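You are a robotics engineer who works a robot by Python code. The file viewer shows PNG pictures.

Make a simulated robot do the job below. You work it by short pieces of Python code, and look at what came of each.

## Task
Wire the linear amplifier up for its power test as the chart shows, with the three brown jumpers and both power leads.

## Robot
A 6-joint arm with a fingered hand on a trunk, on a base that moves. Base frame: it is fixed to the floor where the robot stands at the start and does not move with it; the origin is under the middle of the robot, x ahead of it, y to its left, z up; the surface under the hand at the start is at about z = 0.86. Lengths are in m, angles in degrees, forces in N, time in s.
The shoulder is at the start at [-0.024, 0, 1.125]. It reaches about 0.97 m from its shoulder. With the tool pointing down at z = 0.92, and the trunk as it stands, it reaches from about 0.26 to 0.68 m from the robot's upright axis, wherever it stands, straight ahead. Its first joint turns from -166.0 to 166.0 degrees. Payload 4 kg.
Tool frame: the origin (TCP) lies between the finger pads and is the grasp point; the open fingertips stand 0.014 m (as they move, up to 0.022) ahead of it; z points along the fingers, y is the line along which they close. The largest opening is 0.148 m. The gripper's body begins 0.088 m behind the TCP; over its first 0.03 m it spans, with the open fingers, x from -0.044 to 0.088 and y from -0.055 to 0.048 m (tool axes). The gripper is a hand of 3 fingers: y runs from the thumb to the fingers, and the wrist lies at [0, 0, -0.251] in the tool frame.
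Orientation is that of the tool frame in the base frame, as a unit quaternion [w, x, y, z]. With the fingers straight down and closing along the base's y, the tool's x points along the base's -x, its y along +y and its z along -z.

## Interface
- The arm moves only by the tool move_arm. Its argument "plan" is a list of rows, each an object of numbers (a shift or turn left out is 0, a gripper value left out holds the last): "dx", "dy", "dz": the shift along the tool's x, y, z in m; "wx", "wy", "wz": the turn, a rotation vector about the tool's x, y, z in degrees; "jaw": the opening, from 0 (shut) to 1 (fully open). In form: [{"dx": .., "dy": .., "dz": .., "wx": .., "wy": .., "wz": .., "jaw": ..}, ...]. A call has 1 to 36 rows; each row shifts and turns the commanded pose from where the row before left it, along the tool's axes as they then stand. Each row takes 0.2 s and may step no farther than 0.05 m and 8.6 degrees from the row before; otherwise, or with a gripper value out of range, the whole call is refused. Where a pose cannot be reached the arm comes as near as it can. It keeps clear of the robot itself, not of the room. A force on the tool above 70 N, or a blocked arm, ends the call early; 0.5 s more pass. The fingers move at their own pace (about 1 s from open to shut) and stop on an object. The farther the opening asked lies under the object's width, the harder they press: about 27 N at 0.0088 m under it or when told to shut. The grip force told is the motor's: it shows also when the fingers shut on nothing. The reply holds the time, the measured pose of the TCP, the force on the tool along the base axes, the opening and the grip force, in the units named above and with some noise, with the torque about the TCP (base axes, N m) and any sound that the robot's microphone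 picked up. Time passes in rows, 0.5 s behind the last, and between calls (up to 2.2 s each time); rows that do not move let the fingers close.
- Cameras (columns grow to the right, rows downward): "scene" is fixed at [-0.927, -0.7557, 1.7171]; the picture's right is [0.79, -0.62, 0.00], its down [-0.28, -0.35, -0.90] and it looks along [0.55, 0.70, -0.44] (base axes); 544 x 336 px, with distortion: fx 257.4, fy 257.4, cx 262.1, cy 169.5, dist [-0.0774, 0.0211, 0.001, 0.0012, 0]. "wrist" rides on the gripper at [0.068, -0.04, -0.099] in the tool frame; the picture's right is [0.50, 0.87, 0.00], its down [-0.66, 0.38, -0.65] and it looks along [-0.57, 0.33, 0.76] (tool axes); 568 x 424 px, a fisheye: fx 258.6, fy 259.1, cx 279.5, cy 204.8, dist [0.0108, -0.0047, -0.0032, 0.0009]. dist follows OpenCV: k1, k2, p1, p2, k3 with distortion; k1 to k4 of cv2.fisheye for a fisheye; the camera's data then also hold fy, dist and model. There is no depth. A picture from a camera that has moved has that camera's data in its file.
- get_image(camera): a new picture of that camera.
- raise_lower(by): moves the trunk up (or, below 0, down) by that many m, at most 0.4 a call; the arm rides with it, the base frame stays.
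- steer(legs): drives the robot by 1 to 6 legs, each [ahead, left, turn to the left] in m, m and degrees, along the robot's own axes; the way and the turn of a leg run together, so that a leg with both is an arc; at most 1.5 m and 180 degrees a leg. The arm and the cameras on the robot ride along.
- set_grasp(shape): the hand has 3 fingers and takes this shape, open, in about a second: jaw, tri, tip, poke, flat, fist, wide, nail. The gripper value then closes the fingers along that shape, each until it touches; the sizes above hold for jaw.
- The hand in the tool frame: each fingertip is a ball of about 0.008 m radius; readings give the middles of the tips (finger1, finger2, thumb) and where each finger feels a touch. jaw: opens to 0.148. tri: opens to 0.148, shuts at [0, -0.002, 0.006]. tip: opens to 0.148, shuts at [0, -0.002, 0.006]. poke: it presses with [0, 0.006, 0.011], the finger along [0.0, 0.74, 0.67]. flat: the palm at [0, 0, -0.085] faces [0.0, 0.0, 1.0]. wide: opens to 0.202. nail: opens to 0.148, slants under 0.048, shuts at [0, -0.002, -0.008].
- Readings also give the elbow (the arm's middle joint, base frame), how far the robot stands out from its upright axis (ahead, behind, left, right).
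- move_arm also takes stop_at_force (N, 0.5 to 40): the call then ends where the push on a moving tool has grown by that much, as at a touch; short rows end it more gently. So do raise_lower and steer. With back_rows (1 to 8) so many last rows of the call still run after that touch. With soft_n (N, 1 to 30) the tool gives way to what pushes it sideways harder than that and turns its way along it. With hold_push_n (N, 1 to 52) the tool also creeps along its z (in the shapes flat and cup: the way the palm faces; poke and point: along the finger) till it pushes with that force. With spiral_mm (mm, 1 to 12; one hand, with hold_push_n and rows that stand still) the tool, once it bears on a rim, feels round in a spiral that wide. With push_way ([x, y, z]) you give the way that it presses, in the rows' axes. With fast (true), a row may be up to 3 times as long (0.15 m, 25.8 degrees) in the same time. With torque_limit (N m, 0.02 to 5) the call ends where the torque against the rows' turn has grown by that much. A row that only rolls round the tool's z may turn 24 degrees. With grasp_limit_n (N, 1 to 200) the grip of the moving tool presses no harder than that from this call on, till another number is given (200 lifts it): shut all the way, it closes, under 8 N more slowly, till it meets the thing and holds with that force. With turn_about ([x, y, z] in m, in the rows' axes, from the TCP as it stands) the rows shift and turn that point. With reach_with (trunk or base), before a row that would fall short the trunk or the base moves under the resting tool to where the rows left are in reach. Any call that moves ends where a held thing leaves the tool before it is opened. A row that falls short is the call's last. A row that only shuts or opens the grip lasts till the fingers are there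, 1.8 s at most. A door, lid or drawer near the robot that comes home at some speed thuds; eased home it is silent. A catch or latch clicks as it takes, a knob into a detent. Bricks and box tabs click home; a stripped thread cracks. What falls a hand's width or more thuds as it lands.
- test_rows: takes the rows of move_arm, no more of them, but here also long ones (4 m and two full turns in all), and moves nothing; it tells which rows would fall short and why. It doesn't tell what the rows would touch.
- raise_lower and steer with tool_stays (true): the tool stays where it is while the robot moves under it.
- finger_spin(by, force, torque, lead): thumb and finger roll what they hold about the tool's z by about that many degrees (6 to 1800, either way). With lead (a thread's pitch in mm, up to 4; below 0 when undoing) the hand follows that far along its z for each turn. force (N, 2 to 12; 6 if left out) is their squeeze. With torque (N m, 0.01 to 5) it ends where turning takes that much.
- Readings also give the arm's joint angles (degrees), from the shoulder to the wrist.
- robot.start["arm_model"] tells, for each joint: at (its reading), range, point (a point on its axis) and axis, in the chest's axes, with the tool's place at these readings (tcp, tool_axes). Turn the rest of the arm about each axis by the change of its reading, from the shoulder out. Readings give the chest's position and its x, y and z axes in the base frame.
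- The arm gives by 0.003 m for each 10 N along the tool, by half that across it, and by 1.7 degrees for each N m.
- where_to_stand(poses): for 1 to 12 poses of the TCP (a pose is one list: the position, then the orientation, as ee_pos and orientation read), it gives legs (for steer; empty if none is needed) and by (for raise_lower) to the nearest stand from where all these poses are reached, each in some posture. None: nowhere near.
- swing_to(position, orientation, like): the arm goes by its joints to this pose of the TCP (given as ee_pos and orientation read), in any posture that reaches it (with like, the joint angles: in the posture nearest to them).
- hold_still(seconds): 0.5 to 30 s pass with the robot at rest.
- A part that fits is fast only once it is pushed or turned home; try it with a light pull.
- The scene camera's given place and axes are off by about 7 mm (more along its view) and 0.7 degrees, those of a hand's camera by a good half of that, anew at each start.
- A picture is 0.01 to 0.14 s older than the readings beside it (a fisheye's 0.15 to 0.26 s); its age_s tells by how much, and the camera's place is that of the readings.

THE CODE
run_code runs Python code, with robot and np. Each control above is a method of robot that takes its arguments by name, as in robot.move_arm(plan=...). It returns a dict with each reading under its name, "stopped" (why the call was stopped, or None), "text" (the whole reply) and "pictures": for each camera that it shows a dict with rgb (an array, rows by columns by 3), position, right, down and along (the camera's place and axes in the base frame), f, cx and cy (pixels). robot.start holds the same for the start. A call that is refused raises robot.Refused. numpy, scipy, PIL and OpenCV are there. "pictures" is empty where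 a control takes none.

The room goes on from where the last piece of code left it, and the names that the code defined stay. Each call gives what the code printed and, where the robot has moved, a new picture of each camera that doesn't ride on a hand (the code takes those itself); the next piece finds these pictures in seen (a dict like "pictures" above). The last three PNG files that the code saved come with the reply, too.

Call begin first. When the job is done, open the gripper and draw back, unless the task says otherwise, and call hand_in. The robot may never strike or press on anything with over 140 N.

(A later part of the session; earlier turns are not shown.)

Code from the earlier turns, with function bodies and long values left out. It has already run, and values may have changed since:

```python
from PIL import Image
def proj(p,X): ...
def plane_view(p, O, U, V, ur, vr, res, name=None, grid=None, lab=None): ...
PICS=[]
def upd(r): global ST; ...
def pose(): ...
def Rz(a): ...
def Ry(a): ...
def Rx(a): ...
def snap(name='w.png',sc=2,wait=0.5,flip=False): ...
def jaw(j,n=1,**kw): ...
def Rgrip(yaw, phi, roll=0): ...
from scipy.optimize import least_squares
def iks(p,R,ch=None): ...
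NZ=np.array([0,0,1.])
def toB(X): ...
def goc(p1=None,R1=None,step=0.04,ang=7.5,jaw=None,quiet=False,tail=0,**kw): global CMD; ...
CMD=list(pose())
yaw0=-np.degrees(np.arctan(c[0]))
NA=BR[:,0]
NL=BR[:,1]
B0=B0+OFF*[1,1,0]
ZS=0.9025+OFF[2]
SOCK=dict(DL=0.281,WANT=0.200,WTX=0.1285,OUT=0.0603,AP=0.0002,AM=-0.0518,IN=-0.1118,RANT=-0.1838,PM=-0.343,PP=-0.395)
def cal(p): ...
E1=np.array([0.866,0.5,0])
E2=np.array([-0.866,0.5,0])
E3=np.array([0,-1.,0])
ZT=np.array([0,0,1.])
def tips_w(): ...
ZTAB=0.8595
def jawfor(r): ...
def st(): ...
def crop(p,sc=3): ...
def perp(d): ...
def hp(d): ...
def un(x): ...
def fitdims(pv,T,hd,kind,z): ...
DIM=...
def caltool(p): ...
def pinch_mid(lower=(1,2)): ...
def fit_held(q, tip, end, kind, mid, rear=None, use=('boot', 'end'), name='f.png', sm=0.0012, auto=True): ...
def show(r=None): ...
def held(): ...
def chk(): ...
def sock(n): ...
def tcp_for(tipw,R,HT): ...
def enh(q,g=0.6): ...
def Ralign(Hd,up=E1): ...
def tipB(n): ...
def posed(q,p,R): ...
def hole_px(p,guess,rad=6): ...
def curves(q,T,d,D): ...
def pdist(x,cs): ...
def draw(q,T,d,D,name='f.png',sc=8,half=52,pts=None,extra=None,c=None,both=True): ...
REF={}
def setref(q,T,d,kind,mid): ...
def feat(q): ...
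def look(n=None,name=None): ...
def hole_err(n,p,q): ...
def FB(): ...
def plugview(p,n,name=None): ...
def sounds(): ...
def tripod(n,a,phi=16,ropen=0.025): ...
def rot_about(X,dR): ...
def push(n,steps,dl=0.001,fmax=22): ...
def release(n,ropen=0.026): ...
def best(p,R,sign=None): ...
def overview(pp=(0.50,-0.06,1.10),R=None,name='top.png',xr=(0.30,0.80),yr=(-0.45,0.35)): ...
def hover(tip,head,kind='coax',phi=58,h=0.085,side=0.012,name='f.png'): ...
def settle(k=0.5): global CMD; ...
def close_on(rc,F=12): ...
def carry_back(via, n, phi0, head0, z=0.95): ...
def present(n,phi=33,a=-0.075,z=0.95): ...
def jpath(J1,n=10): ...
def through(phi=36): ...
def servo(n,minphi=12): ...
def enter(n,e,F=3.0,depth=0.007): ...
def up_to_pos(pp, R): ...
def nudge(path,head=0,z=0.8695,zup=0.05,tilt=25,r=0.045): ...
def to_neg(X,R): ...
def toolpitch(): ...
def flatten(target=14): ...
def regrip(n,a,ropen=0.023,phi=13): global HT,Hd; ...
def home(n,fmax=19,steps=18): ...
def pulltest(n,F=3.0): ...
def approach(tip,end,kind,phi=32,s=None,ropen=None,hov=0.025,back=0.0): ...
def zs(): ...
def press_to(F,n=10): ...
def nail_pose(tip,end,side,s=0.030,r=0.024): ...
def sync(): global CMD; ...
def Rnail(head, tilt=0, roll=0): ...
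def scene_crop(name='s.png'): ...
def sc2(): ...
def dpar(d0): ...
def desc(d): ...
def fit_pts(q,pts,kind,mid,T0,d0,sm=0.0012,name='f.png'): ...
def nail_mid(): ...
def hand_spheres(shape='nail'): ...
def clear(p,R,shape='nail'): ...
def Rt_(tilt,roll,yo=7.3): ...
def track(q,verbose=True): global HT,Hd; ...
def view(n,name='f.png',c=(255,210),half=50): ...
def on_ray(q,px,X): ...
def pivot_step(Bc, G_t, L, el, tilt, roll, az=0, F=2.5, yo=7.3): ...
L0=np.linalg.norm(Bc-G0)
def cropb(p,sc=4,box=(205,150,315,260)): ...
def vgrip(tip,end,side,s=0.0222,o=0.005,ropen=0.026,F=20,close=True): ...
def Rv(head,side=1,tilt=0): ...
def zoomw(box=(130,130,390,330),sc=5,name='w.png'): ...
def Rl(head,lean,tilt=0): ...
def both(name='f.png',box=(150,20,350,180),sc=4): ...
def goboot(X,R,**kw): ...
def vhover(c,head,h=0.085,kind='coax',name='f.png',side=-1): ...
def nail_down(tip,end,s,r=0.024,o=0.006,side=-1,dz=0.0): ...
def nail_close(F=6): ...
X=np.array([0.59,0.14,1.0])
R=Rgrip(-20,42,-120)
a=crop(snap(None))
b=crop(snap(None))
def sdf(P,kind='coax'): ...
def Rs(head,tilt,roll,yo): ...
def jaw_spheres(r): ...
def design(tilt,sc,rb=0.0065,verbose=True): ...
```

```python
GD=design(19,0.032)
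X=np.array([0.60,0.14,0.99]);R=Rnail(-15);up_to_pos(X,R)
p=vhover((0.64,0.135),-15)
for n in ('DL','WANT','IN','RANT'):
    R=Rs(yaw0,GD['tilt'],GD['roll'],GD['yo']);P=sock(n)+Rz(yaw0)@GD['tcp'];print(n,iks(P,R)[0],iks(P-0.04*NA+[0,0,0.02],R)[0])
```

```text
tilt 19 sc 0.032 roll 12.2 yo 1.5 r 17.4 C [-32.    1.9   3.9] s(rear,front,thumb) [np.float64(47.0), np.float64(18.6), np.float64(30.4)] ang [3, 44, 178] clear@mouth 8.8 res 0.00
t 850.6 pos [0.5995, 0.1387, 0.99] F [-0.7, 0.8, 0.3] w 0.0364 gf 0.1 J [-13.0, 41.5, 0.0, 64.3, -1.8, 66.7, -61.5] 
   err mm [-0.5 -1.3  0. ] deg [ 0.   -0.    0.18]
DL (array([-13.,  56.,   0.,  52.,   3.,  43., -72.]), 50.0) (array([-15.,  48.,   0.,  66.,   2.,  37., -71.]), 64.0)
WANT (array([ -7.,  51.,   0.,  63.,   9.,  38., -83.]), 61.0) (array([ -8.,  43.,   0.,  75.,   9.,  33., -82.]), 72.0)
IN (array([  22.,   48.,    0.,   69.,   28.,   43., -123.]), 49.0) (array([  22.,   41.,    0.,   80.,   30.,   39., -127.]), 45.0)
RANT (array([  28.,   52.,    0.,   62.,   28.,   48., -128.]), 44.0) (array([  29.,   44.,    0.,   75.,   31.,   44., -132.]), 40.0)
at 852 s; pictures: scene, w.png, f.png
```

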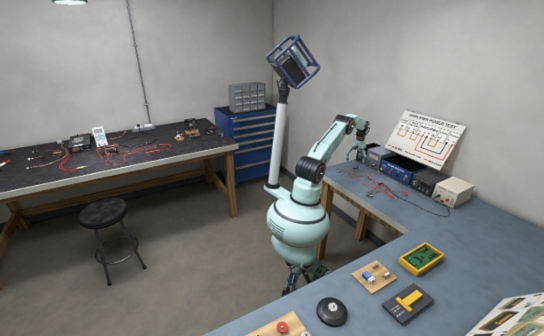

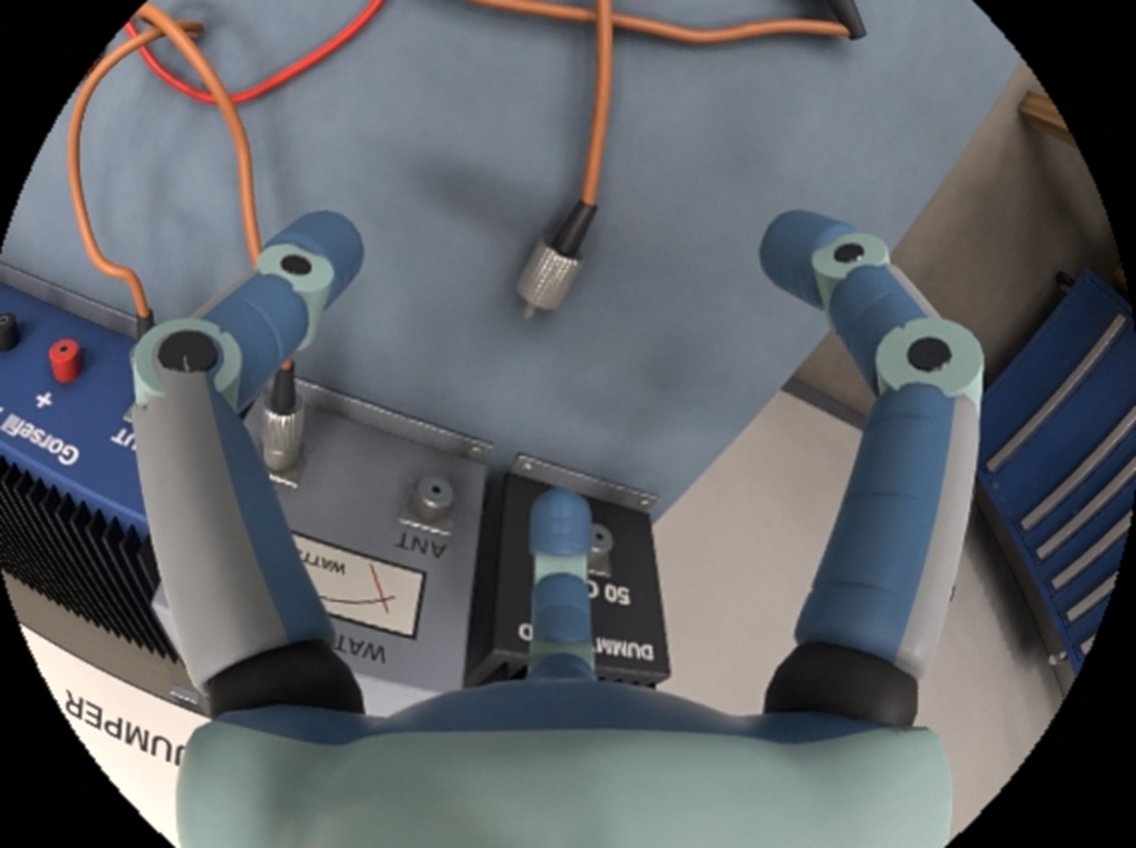

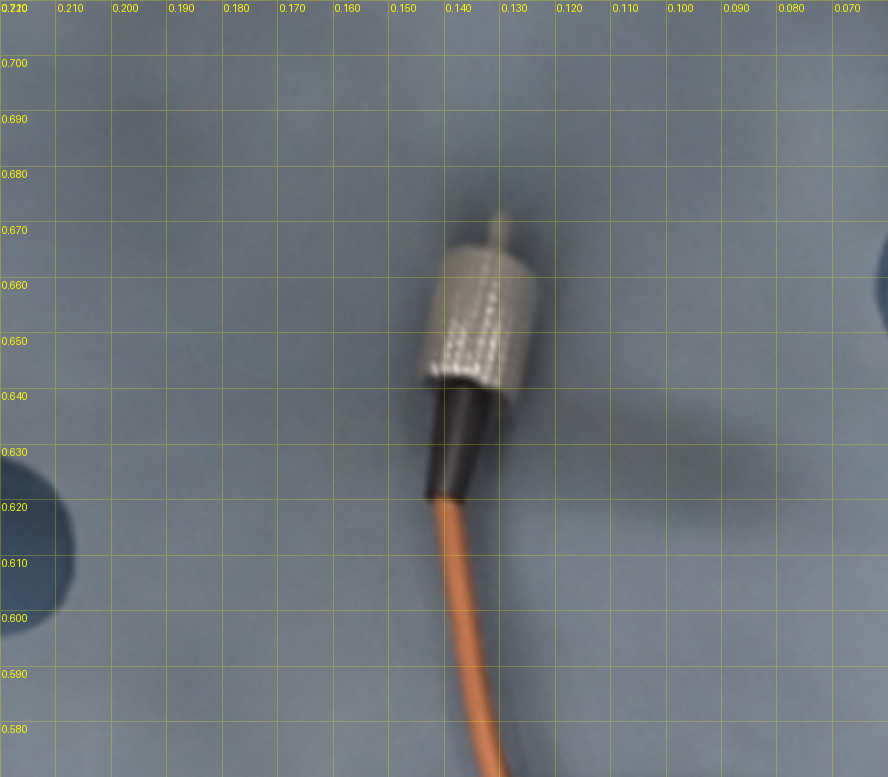

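```python
def side_down(tip,end,G=None,ropen=0.0245,dz=0.0):
    G=G or GD
    head=np.degrees(np.arctan2(tip[1]-end[1],tip[0]-end[0]))
    R=Rs(head,G['tilt'],G['roll'],G['yo']);X=np.array([tip[0],tip[1],ZTAB+0.0086+dz])+Rz(head)@G['tcp']
    goc(X+[0,0,0.05],R,jaw=jawfor(ropen),quiet=True,tail=2,grasp_limit_n=14);settle(0.7)
    goc(X+[0,0,0.020],R,quiet=True,step=0.01);settle(0.5)
    goc(X+[0,0,-0.003],step=0.001,stop_at_force=2.5,quiet=True)
    print('head',round(head,1),'off mm',((pose()[0]-X)*1000).round(1),'tips z',tips_w()[:,2]);st();return X,R,head
def side_close(F=14):
    upd(robot.move_arm(plan=[dict(jaw=0.0),{},{},{}],grasp_limit_n=F,hold_push_n=3));sync();st();print(tips_w())
X,R,head=side_down((0.672,0.1297),(0.6198,0.140))
a=crop(snap(None))
side_close();b=crop(snap(None))
goc(CMD[0]+[0,0,0.02],quiet=True,step=0.004,tail=1);st();c=crop(snap(None))
Image.fromarray(np.hstack([a,b,c])).save('f.png')
```

```text
t 860.2 pos [0.6396, 0.1348, 0.8806] F [0.7, 0.3, 1.4] w 0.0334 gf 0.1 J [-9.9, 43.4, 0.0, 84.8, 9.2, 22.5, -80.6] stopped in row 21: the force on the tool changed by as much as was ask
   err mm [0. 0. 0.] deg [0. 0. 0.]
head -11.2 off mm [ 0.7 -2.1  3. ] tips z [0.8702 0.8844 0.87  ]
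w 0.0334 gf 0.1 r,z [24.6 24.5 24. ] [6.2 6.1 6.2] F [0.7, 0.3, 1.4] touch [None, None, [0.005, -0.0258, 0.0152]] pos [0.6396, 0.1348, 0.8806] stopped in row 21: the force on the tool changed by as much as was asked; the commanded pose now lies on the row's line, as far along as the tool got 
w 0.0173 gf 13.9 r,z [ 8.1 10.1 17.4] [2.6 3.7 5.3] F [-0.55, 1.06, 3.33] touch [[0.005, 0.0021, 0.0079], [-0.0072, 0.0041, 0.0114], [0.0003, -0.0119, 0.0066]] pos [0.6404, 0.1366, 0.8799]  
[[0.6359 0.1431 0.8763]
 [0.6491 0.1437 0.8804]
 [0.6409 0.1203 0.8718]]
t 865.8 pos [0.6412, 0.136, 0.8971] F [-0.1, -0.1, -0.3] w 0.0042 gf 0.0 J [-9.9, 41.8, 0.0, 84.5, 8.5, 24.4, -79.9] stopped in row 7: the held thing left the tool; the commanded pose is 
   err mm [0. 0. 0.] deg [0. 0. 0.]
w 0.0042 gf 0.0 r,z [ 9.5  9.2 10.8] [6.2 5.6 5.4] F [-0.1, -0.1, -0.3] touch None pos [0.6412, 0.136, 0.8971] stopped in row 7: the held thing left the tool; the commanded pose is now the measured one
at 866 s; pictures: scene, f.png
```

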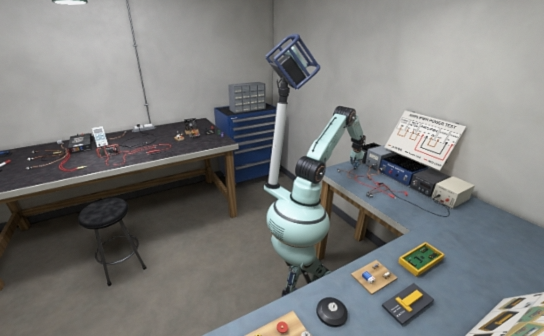

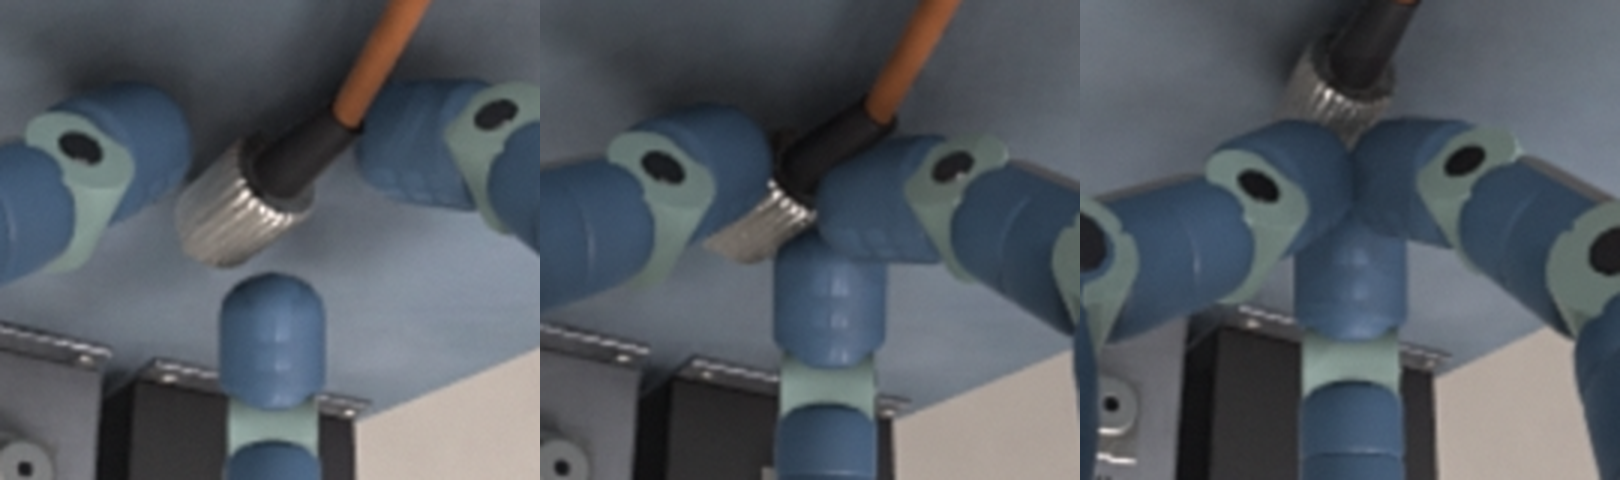

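```python
goc(CMD[0]+[0,0,0.04],quiet=True);goc([0.62,0.135,0.96],Rnail(-15),quiet=True)
upd(robot.set_grasp(shape='nail'))
p=vhover((0.64,0.135),-15)
```

```text
at 871 s; pictures: scene, w.png, f.png
```

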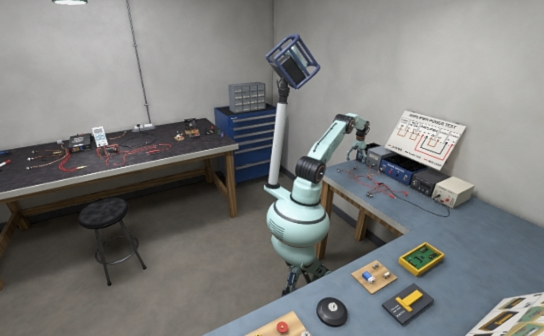

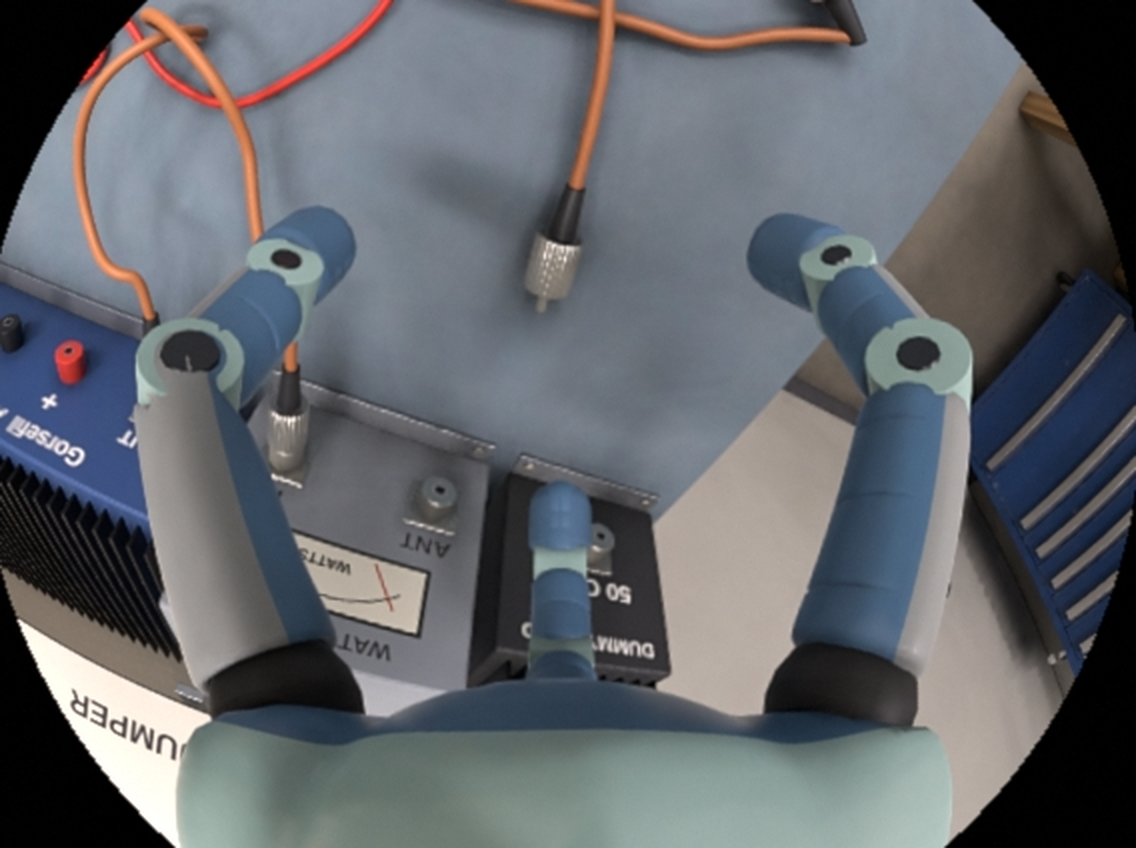

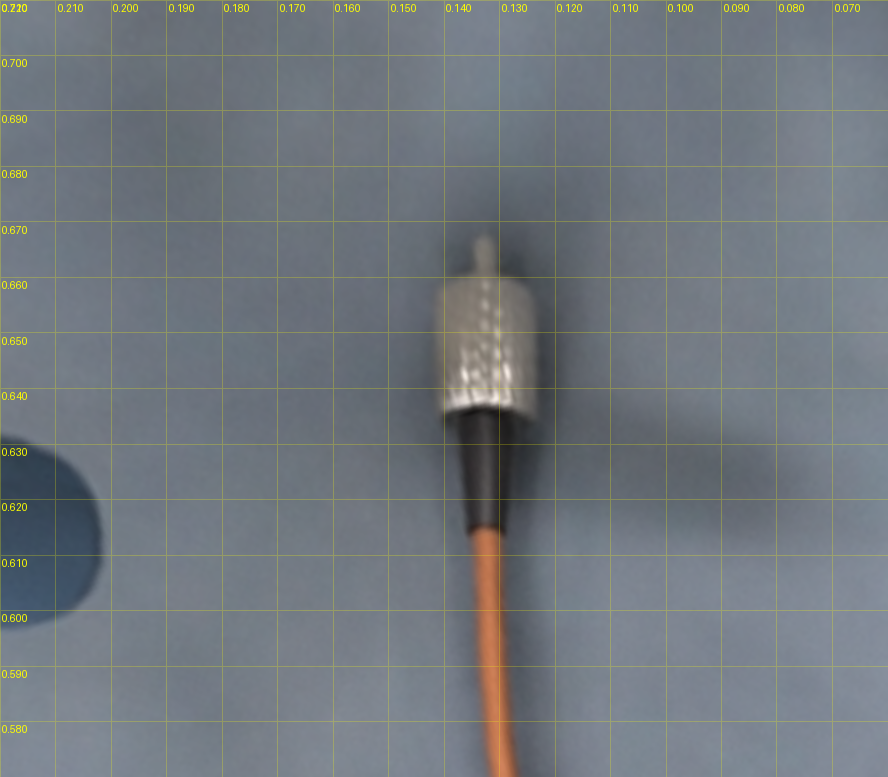

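```python
def nail_down(tip,end,s,r=0.024,o=0.006,yo=0,dz=0.0):
    head=np.degrees(np.arctan2(tip[1]-end[1],tip[0]-end[0]));d=Rz(head)[:,0];l=Rz(head)[:,1]
    R=Rgrip(head+yo-90,90,0);X=np.array([tip[0],tip[1],ZTAB+dz])-s*d+o*l
    goc(X+[0,0,0.05],R,jaw=jawfor(r),quiet=True,tail=2);settle(0.7)
    goc(X+[0,0,0.024],R,quiet=True,step=0.01);settle(0.5)
    goc(X+[0,0,-0.003],step=0.001,stop_at_force=3,quiet=True)
    print('head',round(head,1),'off mm',((pose()[0]-X)*1000).round(1),'tips z',tips_w()[:,2]);st();return X,R,head
X,R,head=nail_down((0.6675,0.1327),(0.6145,0.1323),0.032,r=0.0255,o=0.005,yo=12)
a=crop(snap(None))
nail_close();b=crop(snap(None))
goc(CMD[0]+[0,0,0.02],quiet=True,step=0.004,tail=1);st();c=crop(snap(None))
Image.fromarray(np.hstack([a,b,c])).save('f.png')
```

```text
t 880.5 pos [0.6345, 0.1373, 0.8607] F [-0.7, -0.2, 0.8] w 0.0349 gf 0.1 J [-11.8, 57.5, 0.0, 55.0, -1.7, 60.1, -89.8] stopped in row 27: the force on the tool changed by as much as was ask
   err mm [0. 0. 0.] deg [0. 0. 0.]
head 0.4 off mm [-1.  -0.2  1.2] tips z [0.8685 0.868  0.8688]
w 0.0349 gf 0.1 r,z [25.2 25.2 24.6] [-7.8 -7.2 -8.2] F [-0.7, -0.2, 0.8] touch [[0.0185, 0.0096, 0.0], None, None] pos [0.6345, 0.1373, 0.8607] stopped in row 27: the force on the tool changed by as much as was asked; the commanded pose now lies on the row's line, as far along as the tool got 
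w 0.0192 gf 6.1 r,z [10.3 16.  19. ] [-10.   -9.6  -9.2] F [-0.51, -0.46, 2.42] touch [[0.0081, 0.0004, -0.0108], [-0.0124, 0.002, -0.011], [-0.0011, -0.0163, -0.0071]] pos [0.6346, 0.1367, 0.8583]  
w 0.0169 gf 5.8 r,z [10.5 14.9 20.5] [-9.2 -8.7 -8.6] F [-0.6, -0.6, -1.1] touch [[0.0094, 0.0002, -0.011], [-0.0114, 0.0016, -0.01], [-0.0009, -0.0131, -0.0097]] pos [0.6347, 0.136, 0.8785]
at 885 s; pictures: scene, f.png
```

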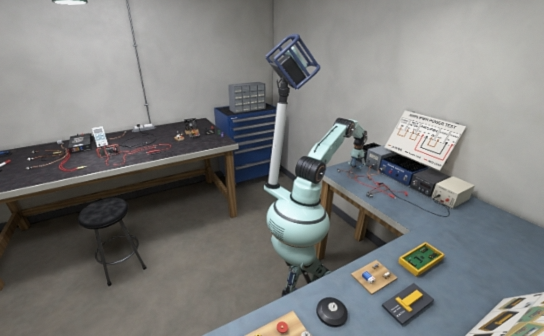

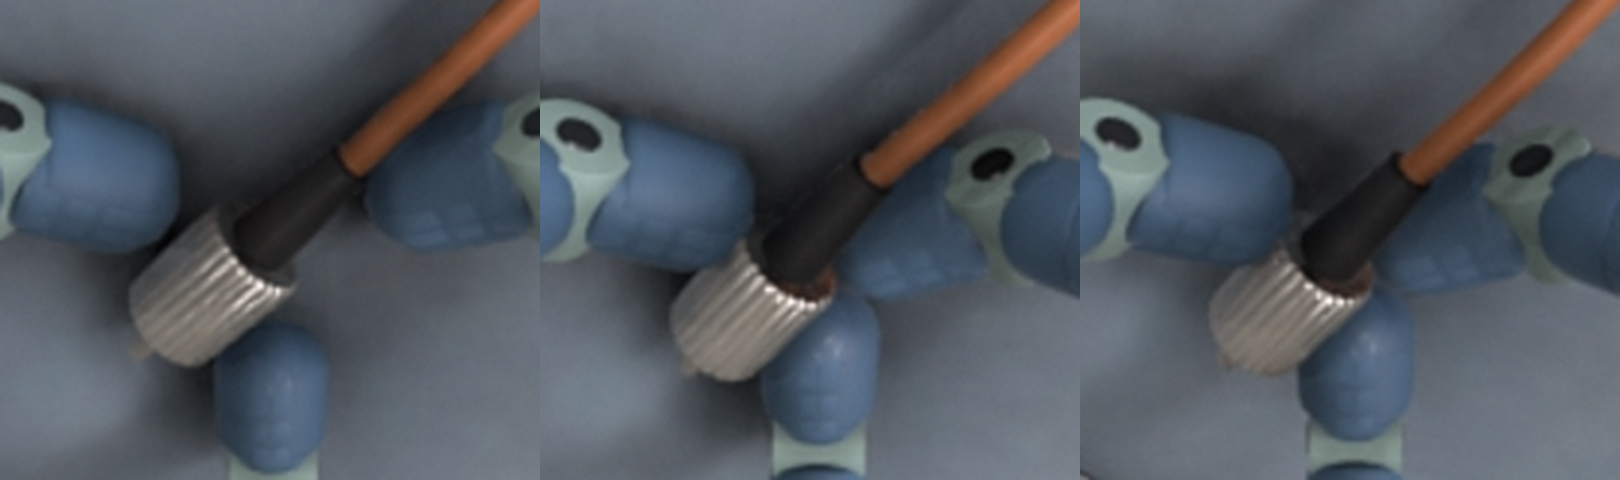

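```python
jaw(0.0,3,grasp_limit_n=11);st()
goc(CMD[0]+[0,0,0.025],quiet=True,step=0.005,tail=1);st()
p=snap(None);q=caltool(p);mid=nail_mid();print(mid)
Hd=np.array([-np.cos(np.radians(12)),-np.sin(np.radians(12)),0.05]);Hd/=np.linalg.norm(Hd);HT=np.array([0,-0.0055,-0.009])+0.031*Hd
draw(enh(q),HT,Hd,DIM['coax'],'f.png',half=50,sc=8,c=(272,195));
```

```text
w 0.0167 gf 11.2 r,z [ 8.9 15.4 19.6] [-10.1 -10.4  -8.9] F [0.18, -0.03, -0.02] touch [[0.0082, -0.0001, -0.0106], [-0.0123, 0.0021, -0.0096], [-0.0011, -0.0137, -0.0106]] pos [0.6347, 0.136, 0.8782]  
w 0.0168 gf 10.9 r,z [ 8.9 14.2 19.6] [-10.1  -9.9  -8.9] F [-0.5, -0.3, -0.4] touch [[0.0084, 0.0005, -0.012], [-0.0125, 0.0018, -0.0111], [-0.0008, -0.0144, -0.0103]] pos [0.6354, 0.1376, 0.9053]  
[-0.0017 -0.0064 -0.011 ]
at 888 s; pictures: scene, f.png
```

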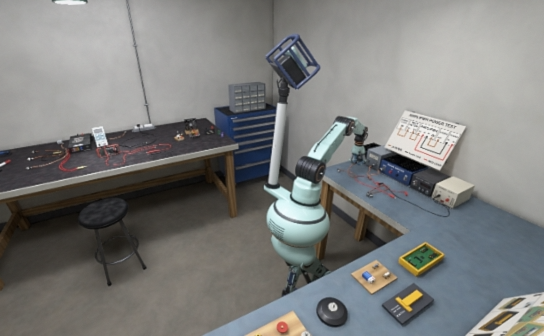

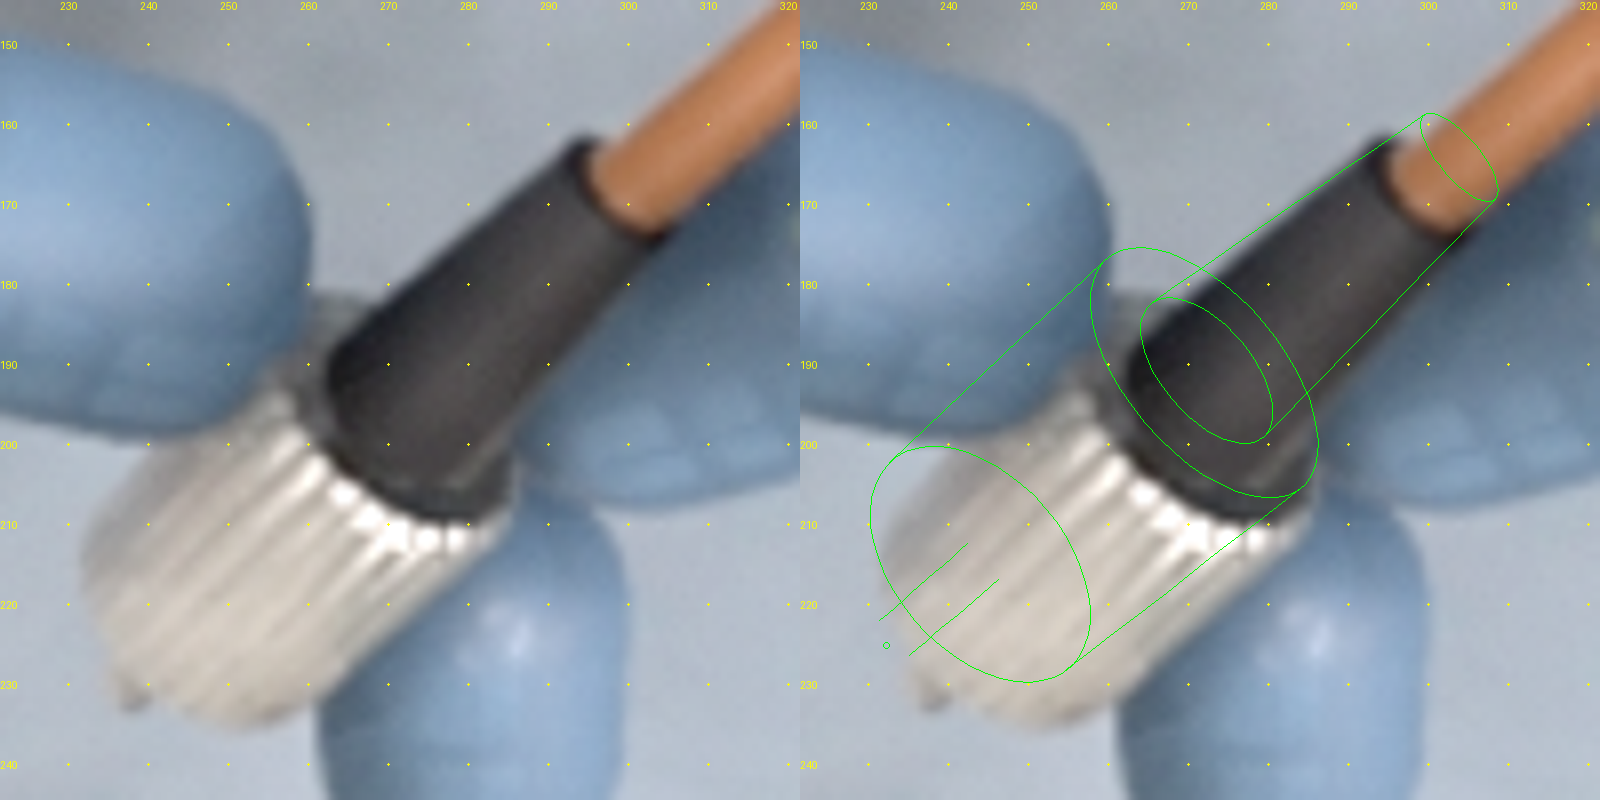

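```python
def PX(c,half=50,sc=8):
    x0,y0=c[0]-half,c[1]-half
    return lambda pts:[(x0+a/sc-0.5,y0+b/sc-0.5) for a,b in pts]
f_=PX((272,195))
pts=dict(tip=f_([(132,703)]),endc=f_([(625,186)]),boot=f_([(400,293),(560,160),(520,415),(650,255)]),rear=f_([(295,410),(345,478),(440,522),(510,490),(340,292)]),front=f_([(82,560),(110,655),(240,730),(300,715)]),bar=f_([(130,470),(400,625),(480,555)]))
HT,Hd=fit_pts(q,pts,'coax',mid,HT,Hd)
setref(q,HT,Hd,'coax',mid)
print('world el',np.degrees(np.arcsin((CMD[1]@Hd)[2])),'az',np.degrees(np.arctan2((CMD[1]@Hd)[1],(CMD[1]@Hd)[0])))
```

```text
tip [-32.   -8.4  -9.7] d [-0.993 -0.111  0.048] theta(from tip plane) 2.7 azim -173.6 pinch s=30.4 off [ 0.2 -1.4  0.2] res [-1.8 -0.6  0.7 -1.5 -0.8 -0.5  1.1  1.5  0.6  0.3  2.1  2.2 -0.1 -1.  -0.6  0.7 -0.1 -2.9  0.5  1.1  0.1 -1.2  0.2]
world el -2.610461778628755 az 6.036390858394985
at 888 s; pictures: f.png
```

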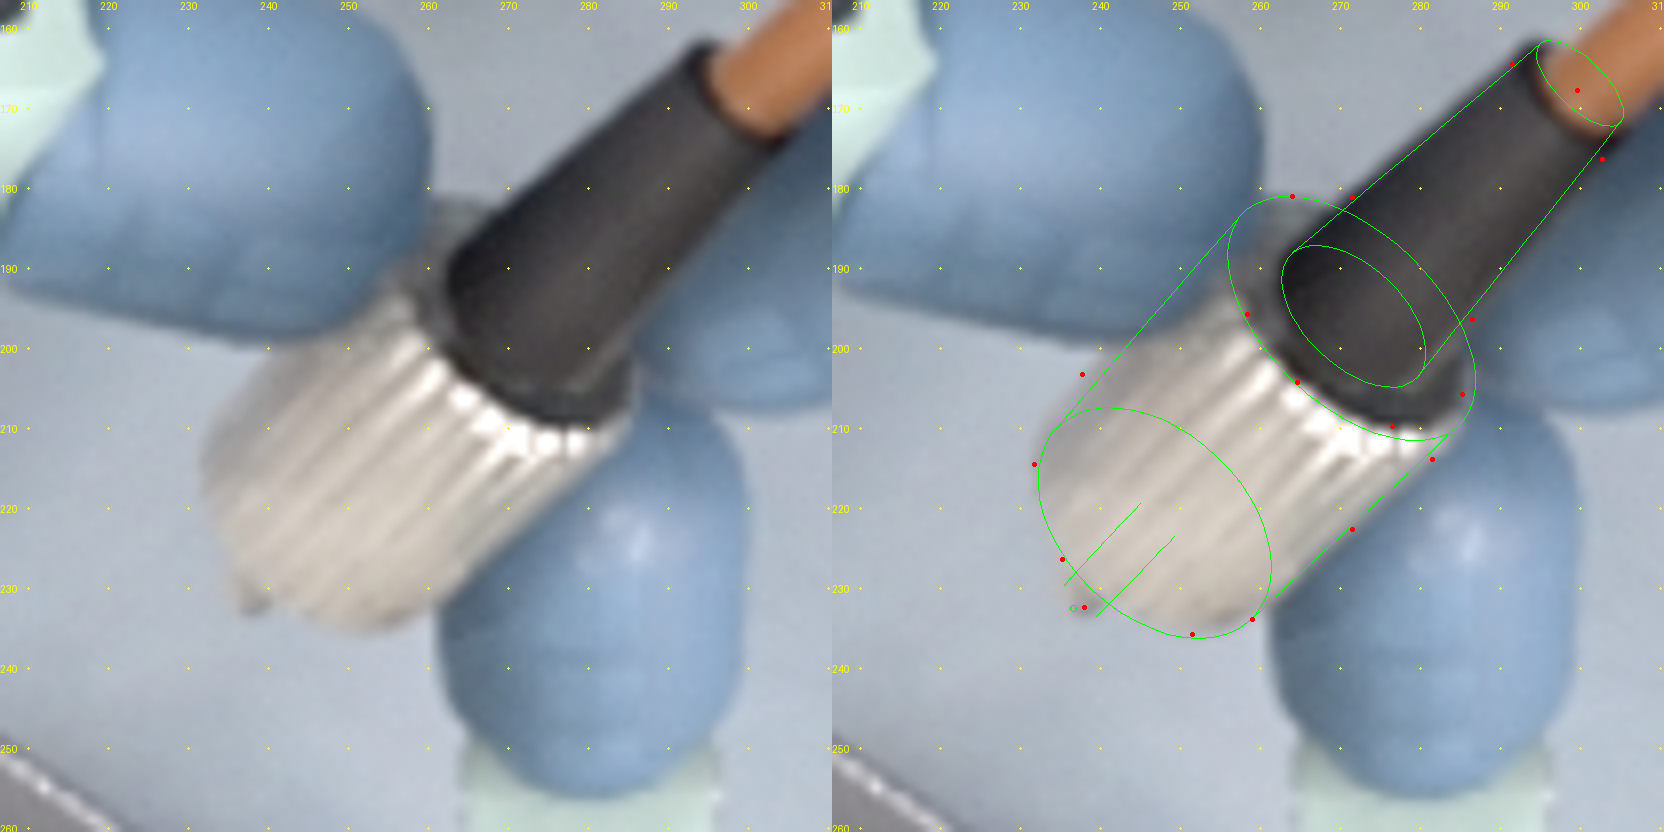

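```python
def yo_of(Hd): return np.degrees(np.arctan2(-Hd[1],-Hd[0]))
YO=yo_of(Hd);n='WANT'
for tl in (10,14,17,20,25,30,35):
    R=Rt_(tl,0,YO);P=sock(n)-R@HT
    L=np.linalg.norm(HT-mid);P2=sock(n)-L*NA-R@mid
    print(tl,'tip at mouth:',clear(P,R),'| levelled:',clear(P2,R),iks(P,R)[0])
R=Rt_(17,0,YO);P=sock(n)-0.022*NA-0.006*NZ-R@HT
goc(P-0.03*NA+[0,0,0.005],R,quiet=True,step=0.01,ang=4);chk()
goc(P,R,quiet=True,step=0.008);settle(0.5);st()
p,q=view(n,c=(250,215),half=60);e,dS=hole_err(n,p,q)
```

```text
10 tip at mouth: panel -4.3 table 21.5 | levelled: panel -4.0 table 25.6 (array([-10.,  65.,   0.,  35.,  -5.,  63., -74.]), 33.0)
14 tip at mouth: panel -2.3 table 17.4 | levelled: panel -1.6 table 23.5 (array([-11.,  61.,   0.,  45.,  -8.,  54., -72.]), 43.0)
17 tip at mouth: panel -0.8 table 14.3 | levelled: panel 0.3 table 22.0 (array([-11.,  58.,   0.,  51., -10.,  48., -70.]), 49.0)
20 tip at mouth: panel 0.8 table 11.3 | levelled: panel 2.2 table 20.5 (array([-11.,  57.,   0.,  56., -13.,  42., -67.]), 54.0)
25 tip at mouth: panel 3.3 table 6.4 | levelled: panel 5.7 table 18.2 (array([-12.,  54.,   0.,  62., -19.,  34., -61.]), 60.0)
30 tip at mouth: panel 5.9 table 1.8 | levelled: panel 9.4 table 15.9 (array([-12.,  53.,   0.,  68., -29.,  27., -51.]), 65.0)
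35 tip at mouth: panel 7.1 table -2.7 | levelled: panel 11.9 table 13.7 (array([-13.,  52.,   0.,  72., -45.,  21., -35.]), 66.0)
w 0.0166 gf 10.7 r,z [ 8.9 14.2 19.6] [-10.1  -9.9  -8.9] F [-0.26, -0.1, -0.54] touch [[0.0084, -0.0002, -0.0122], [-0.0116, 0.002, -0.01], [-0.0016, -0.0136, -0.0107]] pos [0.6985, 0.1204, 0.877]  
  hole px [219.5 252.4] pred [218.6 252.2] hole-sock [-0.   0.5 -0.1] hole-tip [21.4  0.6  5.9]
at 892 s; pictures: scene, f.png
```

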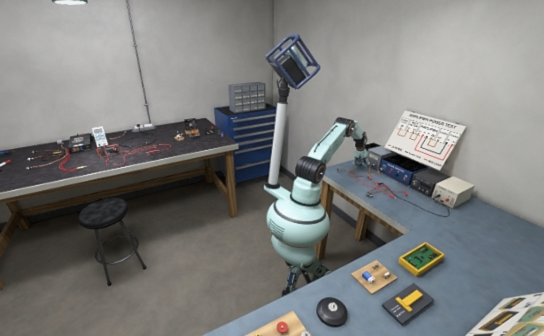

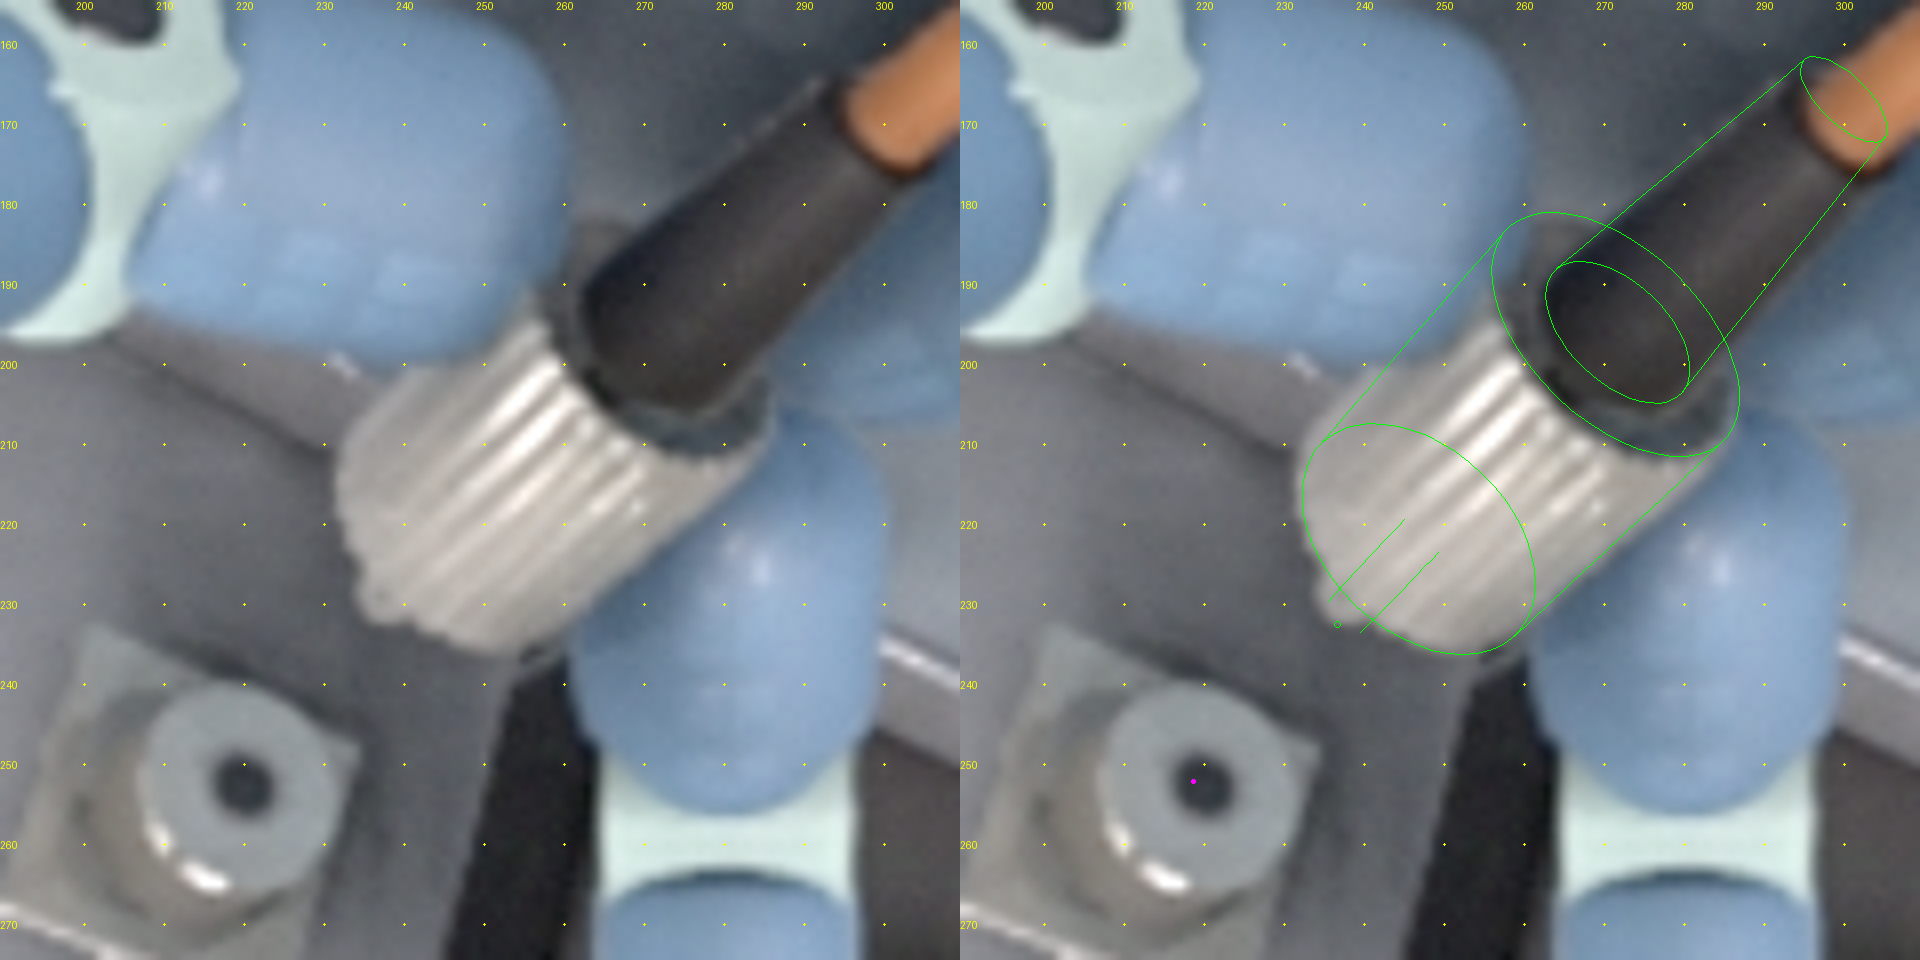

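```python
def faces(p,lr,name): return plane_view(cal(p),B0,NL,NZ,(lr[1],lr[0]),(1.0,0.85),0.0003,name,0.02)
# pick stored pictures that look at the panels from well back
best_=[]
for i,pp_ in enumerate(PICS):
    try:
        c=toB(pp_['position']);
        if pp_['along']@NA>0.55 and c[0]<-0.15: best_.append((i,c.round(3).tolist(),round(float(pp_['along']@NA),2)))
    except Exception as e: pass
print(best_[-12:]);print(B0)
```

```text
[(159, [-0.394, 0.079, 1.159], 0.66), (168, [-0.23, 0.281, 1.444], 0.65), (169, [-0.209, 0.283, 1.35], 0.67), (174, [-0.458, 0.028, 1.22], 0.55), (175, [-0.204, 0.211, 1.204], 0.69), (181, [-0.197, 0.178, 1.045], 0.58), (187, [-0.194, 0.176, 1.042], 0.59), (188, [-0.218, 0.149, 0.941], 0.75), (189, [-0.218, 0.151, 0.941], 0.75), (190, [-0.216, 0.151, 0.959], 0.75), (191, [-0.197, 0.175, 1.044], 0.59), (196, [-0.152, 0.159, 0.954], 0.72)]
[ 0.7247 -0.0921  0.    ]
at 892 s; pictures: none, as the robot has not moved
```

```python
a=plane_view(cal(PICS[187]),B0,NL,NZ,(0.36,0.0),(1.01,0.85),0.0003,'f0.png',0.02)
b=plane_view(cal(PICS[159]),B0,NL,NZ,(0.36,-0.48),(1.01,0.85),0.0006,'f1.png',0.02)
c=plane_view(cal(PICS[152]),B0,NL,NZ,(0.12,-0.34),(1.01,0.85),0.00035,'f.png',0.02)
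S=hand_spheres('nail');R=Rt_(17,0,YO);P=sock('WANT')-R@HT
for c_,r_ in S[5:10]: print((toB(P+R@c_)*1000).round(1),r_)
```

```text
[-34.2 212.9 895.9] 0.008
[-16.9 226.  899.7] 0.009
[ -9.7 238.  931.1] 0.0105
[-36.5 228.5 973.7] 0.01
[-13.3 232.  915.4] 0.009
at 892 s; pictures: f0.png, f1.png, f.png
```

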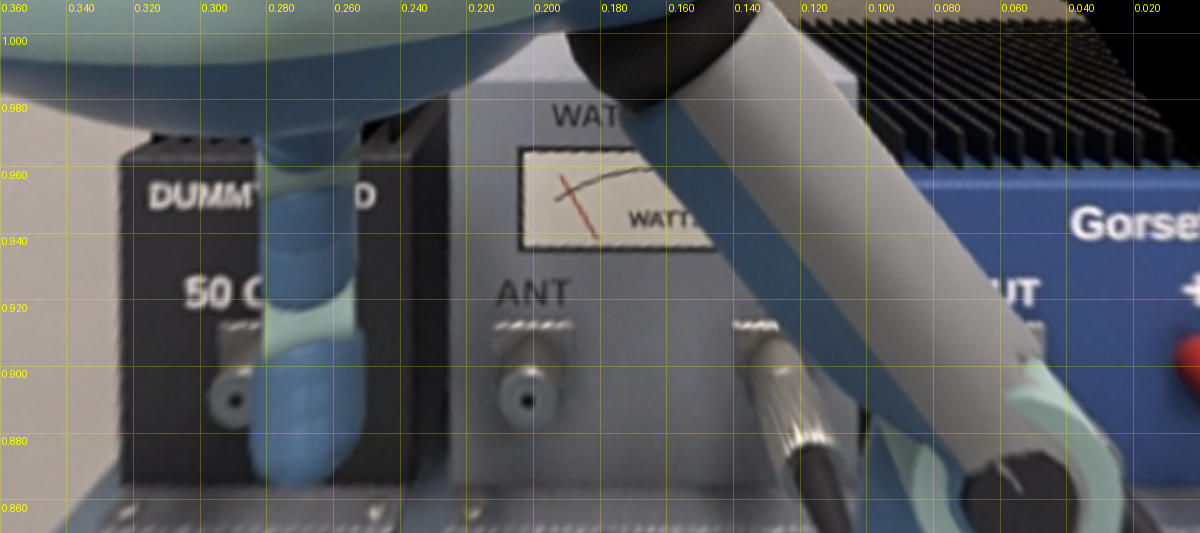

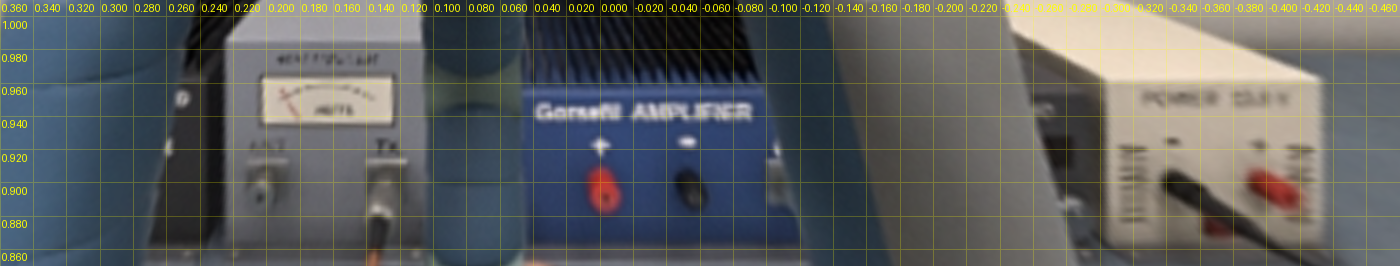

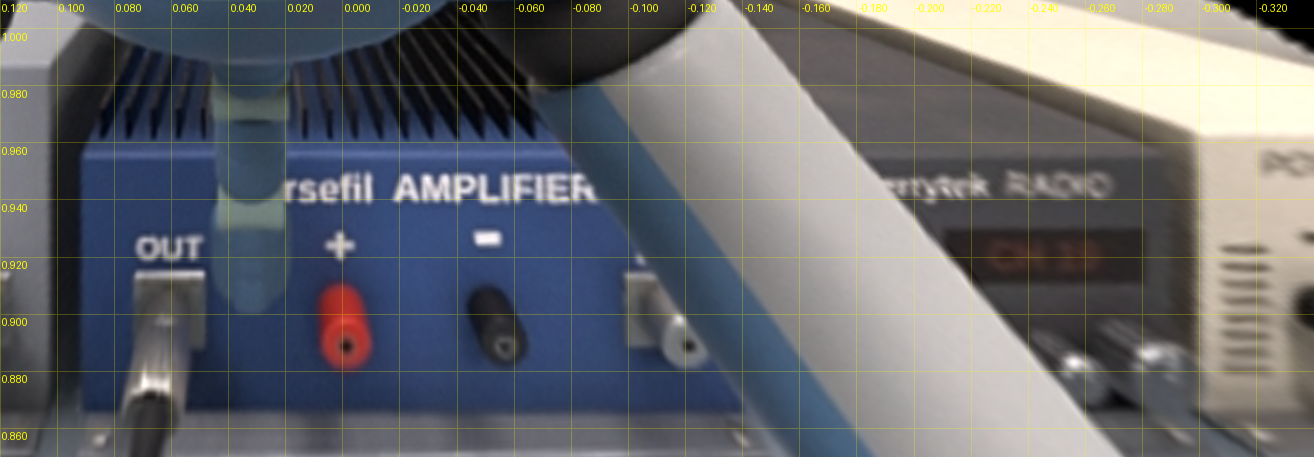

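```python
INS={'OUT':'coax','WTX':'coax','PM':'ban'}
def clear2(p,R,shape='nail',skip=None):
    S=hand_spheres(shape);S2=list(S)
    for k in range(3):
        a,b,c=S[5*k][0],S[5*k+1][0],S[5*k+2][0];d=S[5*k+3][0]
        S2+=[((a+b)/2,0.0085),(0.75*b+0.25*c,0.009),(0.25*b+0.75*c,0.0095),(0.7*c+0.3*d,0.0105)]
    W=np.array([p+R@c for c,r in S2]);rr=np.array([r for c,r in S2]);Wb=toB(W)
    out={'panel':np.min(-Wb[:,0]-rr),'table':np.min(W[:,2]-rr-ZTAB)}
    for m in SOCK:
        if m==skip: continue
        rho=np.hypot(Wb[:,1]-SOCK[m],Wb[:,2]-ZS);a=-Wb[:,0]
        segs=[(0,0.014,0.008)]+({'coax':[(0.014,0.036,0.0086),(0.036,0.07,0.0045)],'ban':[(0.014,0.039,0.0057),(0.039,0.065,0.004)]}[INS[m]] if m in INS else [])
        d=min(np.min(np.hypot(np.maximum(0,np.maximum(a0-a,a-a1)),np.maximum(0,rho-r))-rr) for a0,a1,r in segs)
        if d<0.012: out[m]=d
    return {k:round(float(v)*1000,1) for k,v in out.items()}
def Rp(tilt,roll,az): return Rz(az)@Rt_(tilt,roll,YO)
def pstep(Bc,el,az,tilt,roll):
    d=Rz(yaw0+az)@Ry(-el)@np.array([1.,0,0]);R=Rp(tilt,roll,az);return Bc-L0*d-R@G_t,R
ball=HT-0.0015*Hd;G_t=HT-REF['s']*Hd;L0=np.linalg.norm(ball-G_t);H=sock(n)+dS
th0=np.degrees(np.arcsin(Hd[2]))
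for el,az,tl,ro,adv in [(17,7,20,0,0.001),(17,7,20,-8,0.001),(17,7,20,-15,0.001),(11,6,21,-10,0.002),(5,5,22,-10,0.003),(0,3,26,-10,0.003),(0,0,30,-10,0.005),(0,0,33,-10,0.0095),(0,0,38,-10,0.0095)]:
    P,R=pstep(H+adv*NA,el,az,tl,ro);print(el,az,tl,ro,adv,clear2(P,R,skip=n),iks(P,R)[0][0])
```

```text
17 7 20 0 0.001 {'panel': 3.0, 'table': 11.8, 'WTX': 1.7} [-10.  56.   0.  57.  -9.  41. -78.]
17 7 20 -8 0.001 {'panel': 1.5, 'table': 9.6, 'WTX': 8.2} [-13.  58.   0.  52. -21.  46. -67.]
17 7 20 -15 0.001 {'panel': 0.0, 'table': 7.7} [-15.  61.   0.  47. -28.  53. -61.]
11 6 21 -10 0.002 {'panel': 0.7, 'table': 11.5, 'WTX': 11.2} [-14.  59.   0.  52. -24.  47. -63.]
5 5 22 -10 0.003 {'panel': -0.1, 'table': 14.0} [-14.  58.   0.  53. -26.  47. -60.]
0 3 26 -10 0.003 {'panel': 1.0, 'table': 14.7} [-15.  56.   0.  58. -31.  42. -52.]
0 0 30 -10 0.005 {'panel': -0.7, 'table': 13.0} [-16.  56.   0.  60. -39.  40. -42.]
0 0 33 -10 0.0095 {'panel': -3.2, 'table': 11.8} [-16.  55.   0.  62. -44.  37. -36.]
0 0 38 -10 0.0095 {'panel': -1.2, 'table': 9.9} [-17.  54.   0.  67. -56.  33. -23.]
at 892 s; pictures: none, as the robot has not moved
```

```python
def pstep(Bc,el,az,th,roll):
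    A=Rz(yaw0+az)@Ry(-el);d=A[:,0];R=A@Rx(roll)@Ry(-th)@Rz(YO)@Rgrip(-90,90,0);return Bc-L0*d-R@G_t,R
print(th0,np.degrees(np.arccos((pstep(H,17,7,th0,-5)[1]@Hd)@(Rz(yaw0+7)@Ry(-17))[:,0])))
for el,az,th,ro,adv in [(17,7,th0,0,0.001),(17,7,th0,-4,0.001),(17,8,th0,-4,0.002),(11,7,10,-4,0.002),(5,6,18,-3,0.003),(0,4,26,0,0.003),(0,2,30,0,0.005),(0,0,34,0,0.007),(0,0,36,0,0.0095),(0,0,40,0,0.0095)]:
    P,R=pstep(H+adv*NA,el,az,th,ro);print(el,az,round(th),ro,adv,clear2(P,R,skip=n),iks(P,R)[0][0])
```

```text
code148:4: RuntimeWarning: invalid value encountered in arccos
  print(th0,np.degrees(np.arccos((pstep(H,17,7,th0,-5)[1]@Hd)@(Rz(yaw0+7)@Ry(-17))[:,0])))
2.724735438758891 nan
17 7 3 0 0.001 {'panel': 2.8, 'table': 11.9, 'WTX': 1.7} [-10.  56.   0.  56.  -9.  41. -78.]
17 7 3 -4 0.001 {'panel': 2.3, 'table': 10.8, 'WTX': 4.9} [-12.  57.   0.  54. -15.  44. -72.]
17 8 3 -4 0.002 {'panel': 2.0, 'table': 10.8, 'WTX': 4.4} [-11.  57.   0.  54. -14.  44. -74.]
11 7 10 -4 0.002 {'panel': 3.2, 'table': 13.1, 'WTX': 6.6} [-12.  56.   0.  56. -16.  42. -72.]
5 6 18 -3 0.003 {'panel': 3.6, 'table': 15.4, 'WTX': 8.1} [-12.  55.   0.  59. -17.  38. -70.]
0 4 26 0 0.003 {'panel': 4.5, 'table': 17.4, 'WTX': 8.3} [-11.  53.   0.  64. -17.  32. -67.]
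0 2 30 0 0.005 {'panel': 4.1, 'table': 15.6, 'WTX': 9.1} [-12.  52.   0.  68. -26.  27. -56.]
0 0 34 0 0.007 {'panel': 3.1, 'table': 13.8, 'WTX': 10.0} [-13.  51.   0.  71. -38.  23. -43.]
0 0 36 0 0.0095 {'panel': 1.0, 'table': 13.0, 'WTX': 9.2} [-13.  51.   0.  72. -44.  21. -36.]
0 0 40 0 0.0095 {'panel': 2.0, 'table': 11.4, 'WTX': 9.2} [-13.  50.   0.  75. -62.  19. -19.]
at 892 s; pictures: none, as the robot has not moved
```

```python
P,R=pstep(H-0.012*NA-0.002*NZ,17,7,th0,-4)
goc(P,R,quiet=True,step=0.004,ang=3);settle(0.5)
p,q=view(n,c=(245,220),half=40);e,dS=hole_err(n,p,q);print(proj(q,ball),FB())
```

```text
hole px [228.3 241.9] pred [225.6 239. ] hole-sock [-0.   2.1  0.7] hole-tip [10.3  1.7  2.6]
[238.0202 231.1074] [ 0.   0.1 -0.1]
at 894 s; pictures: scene, f.png
```

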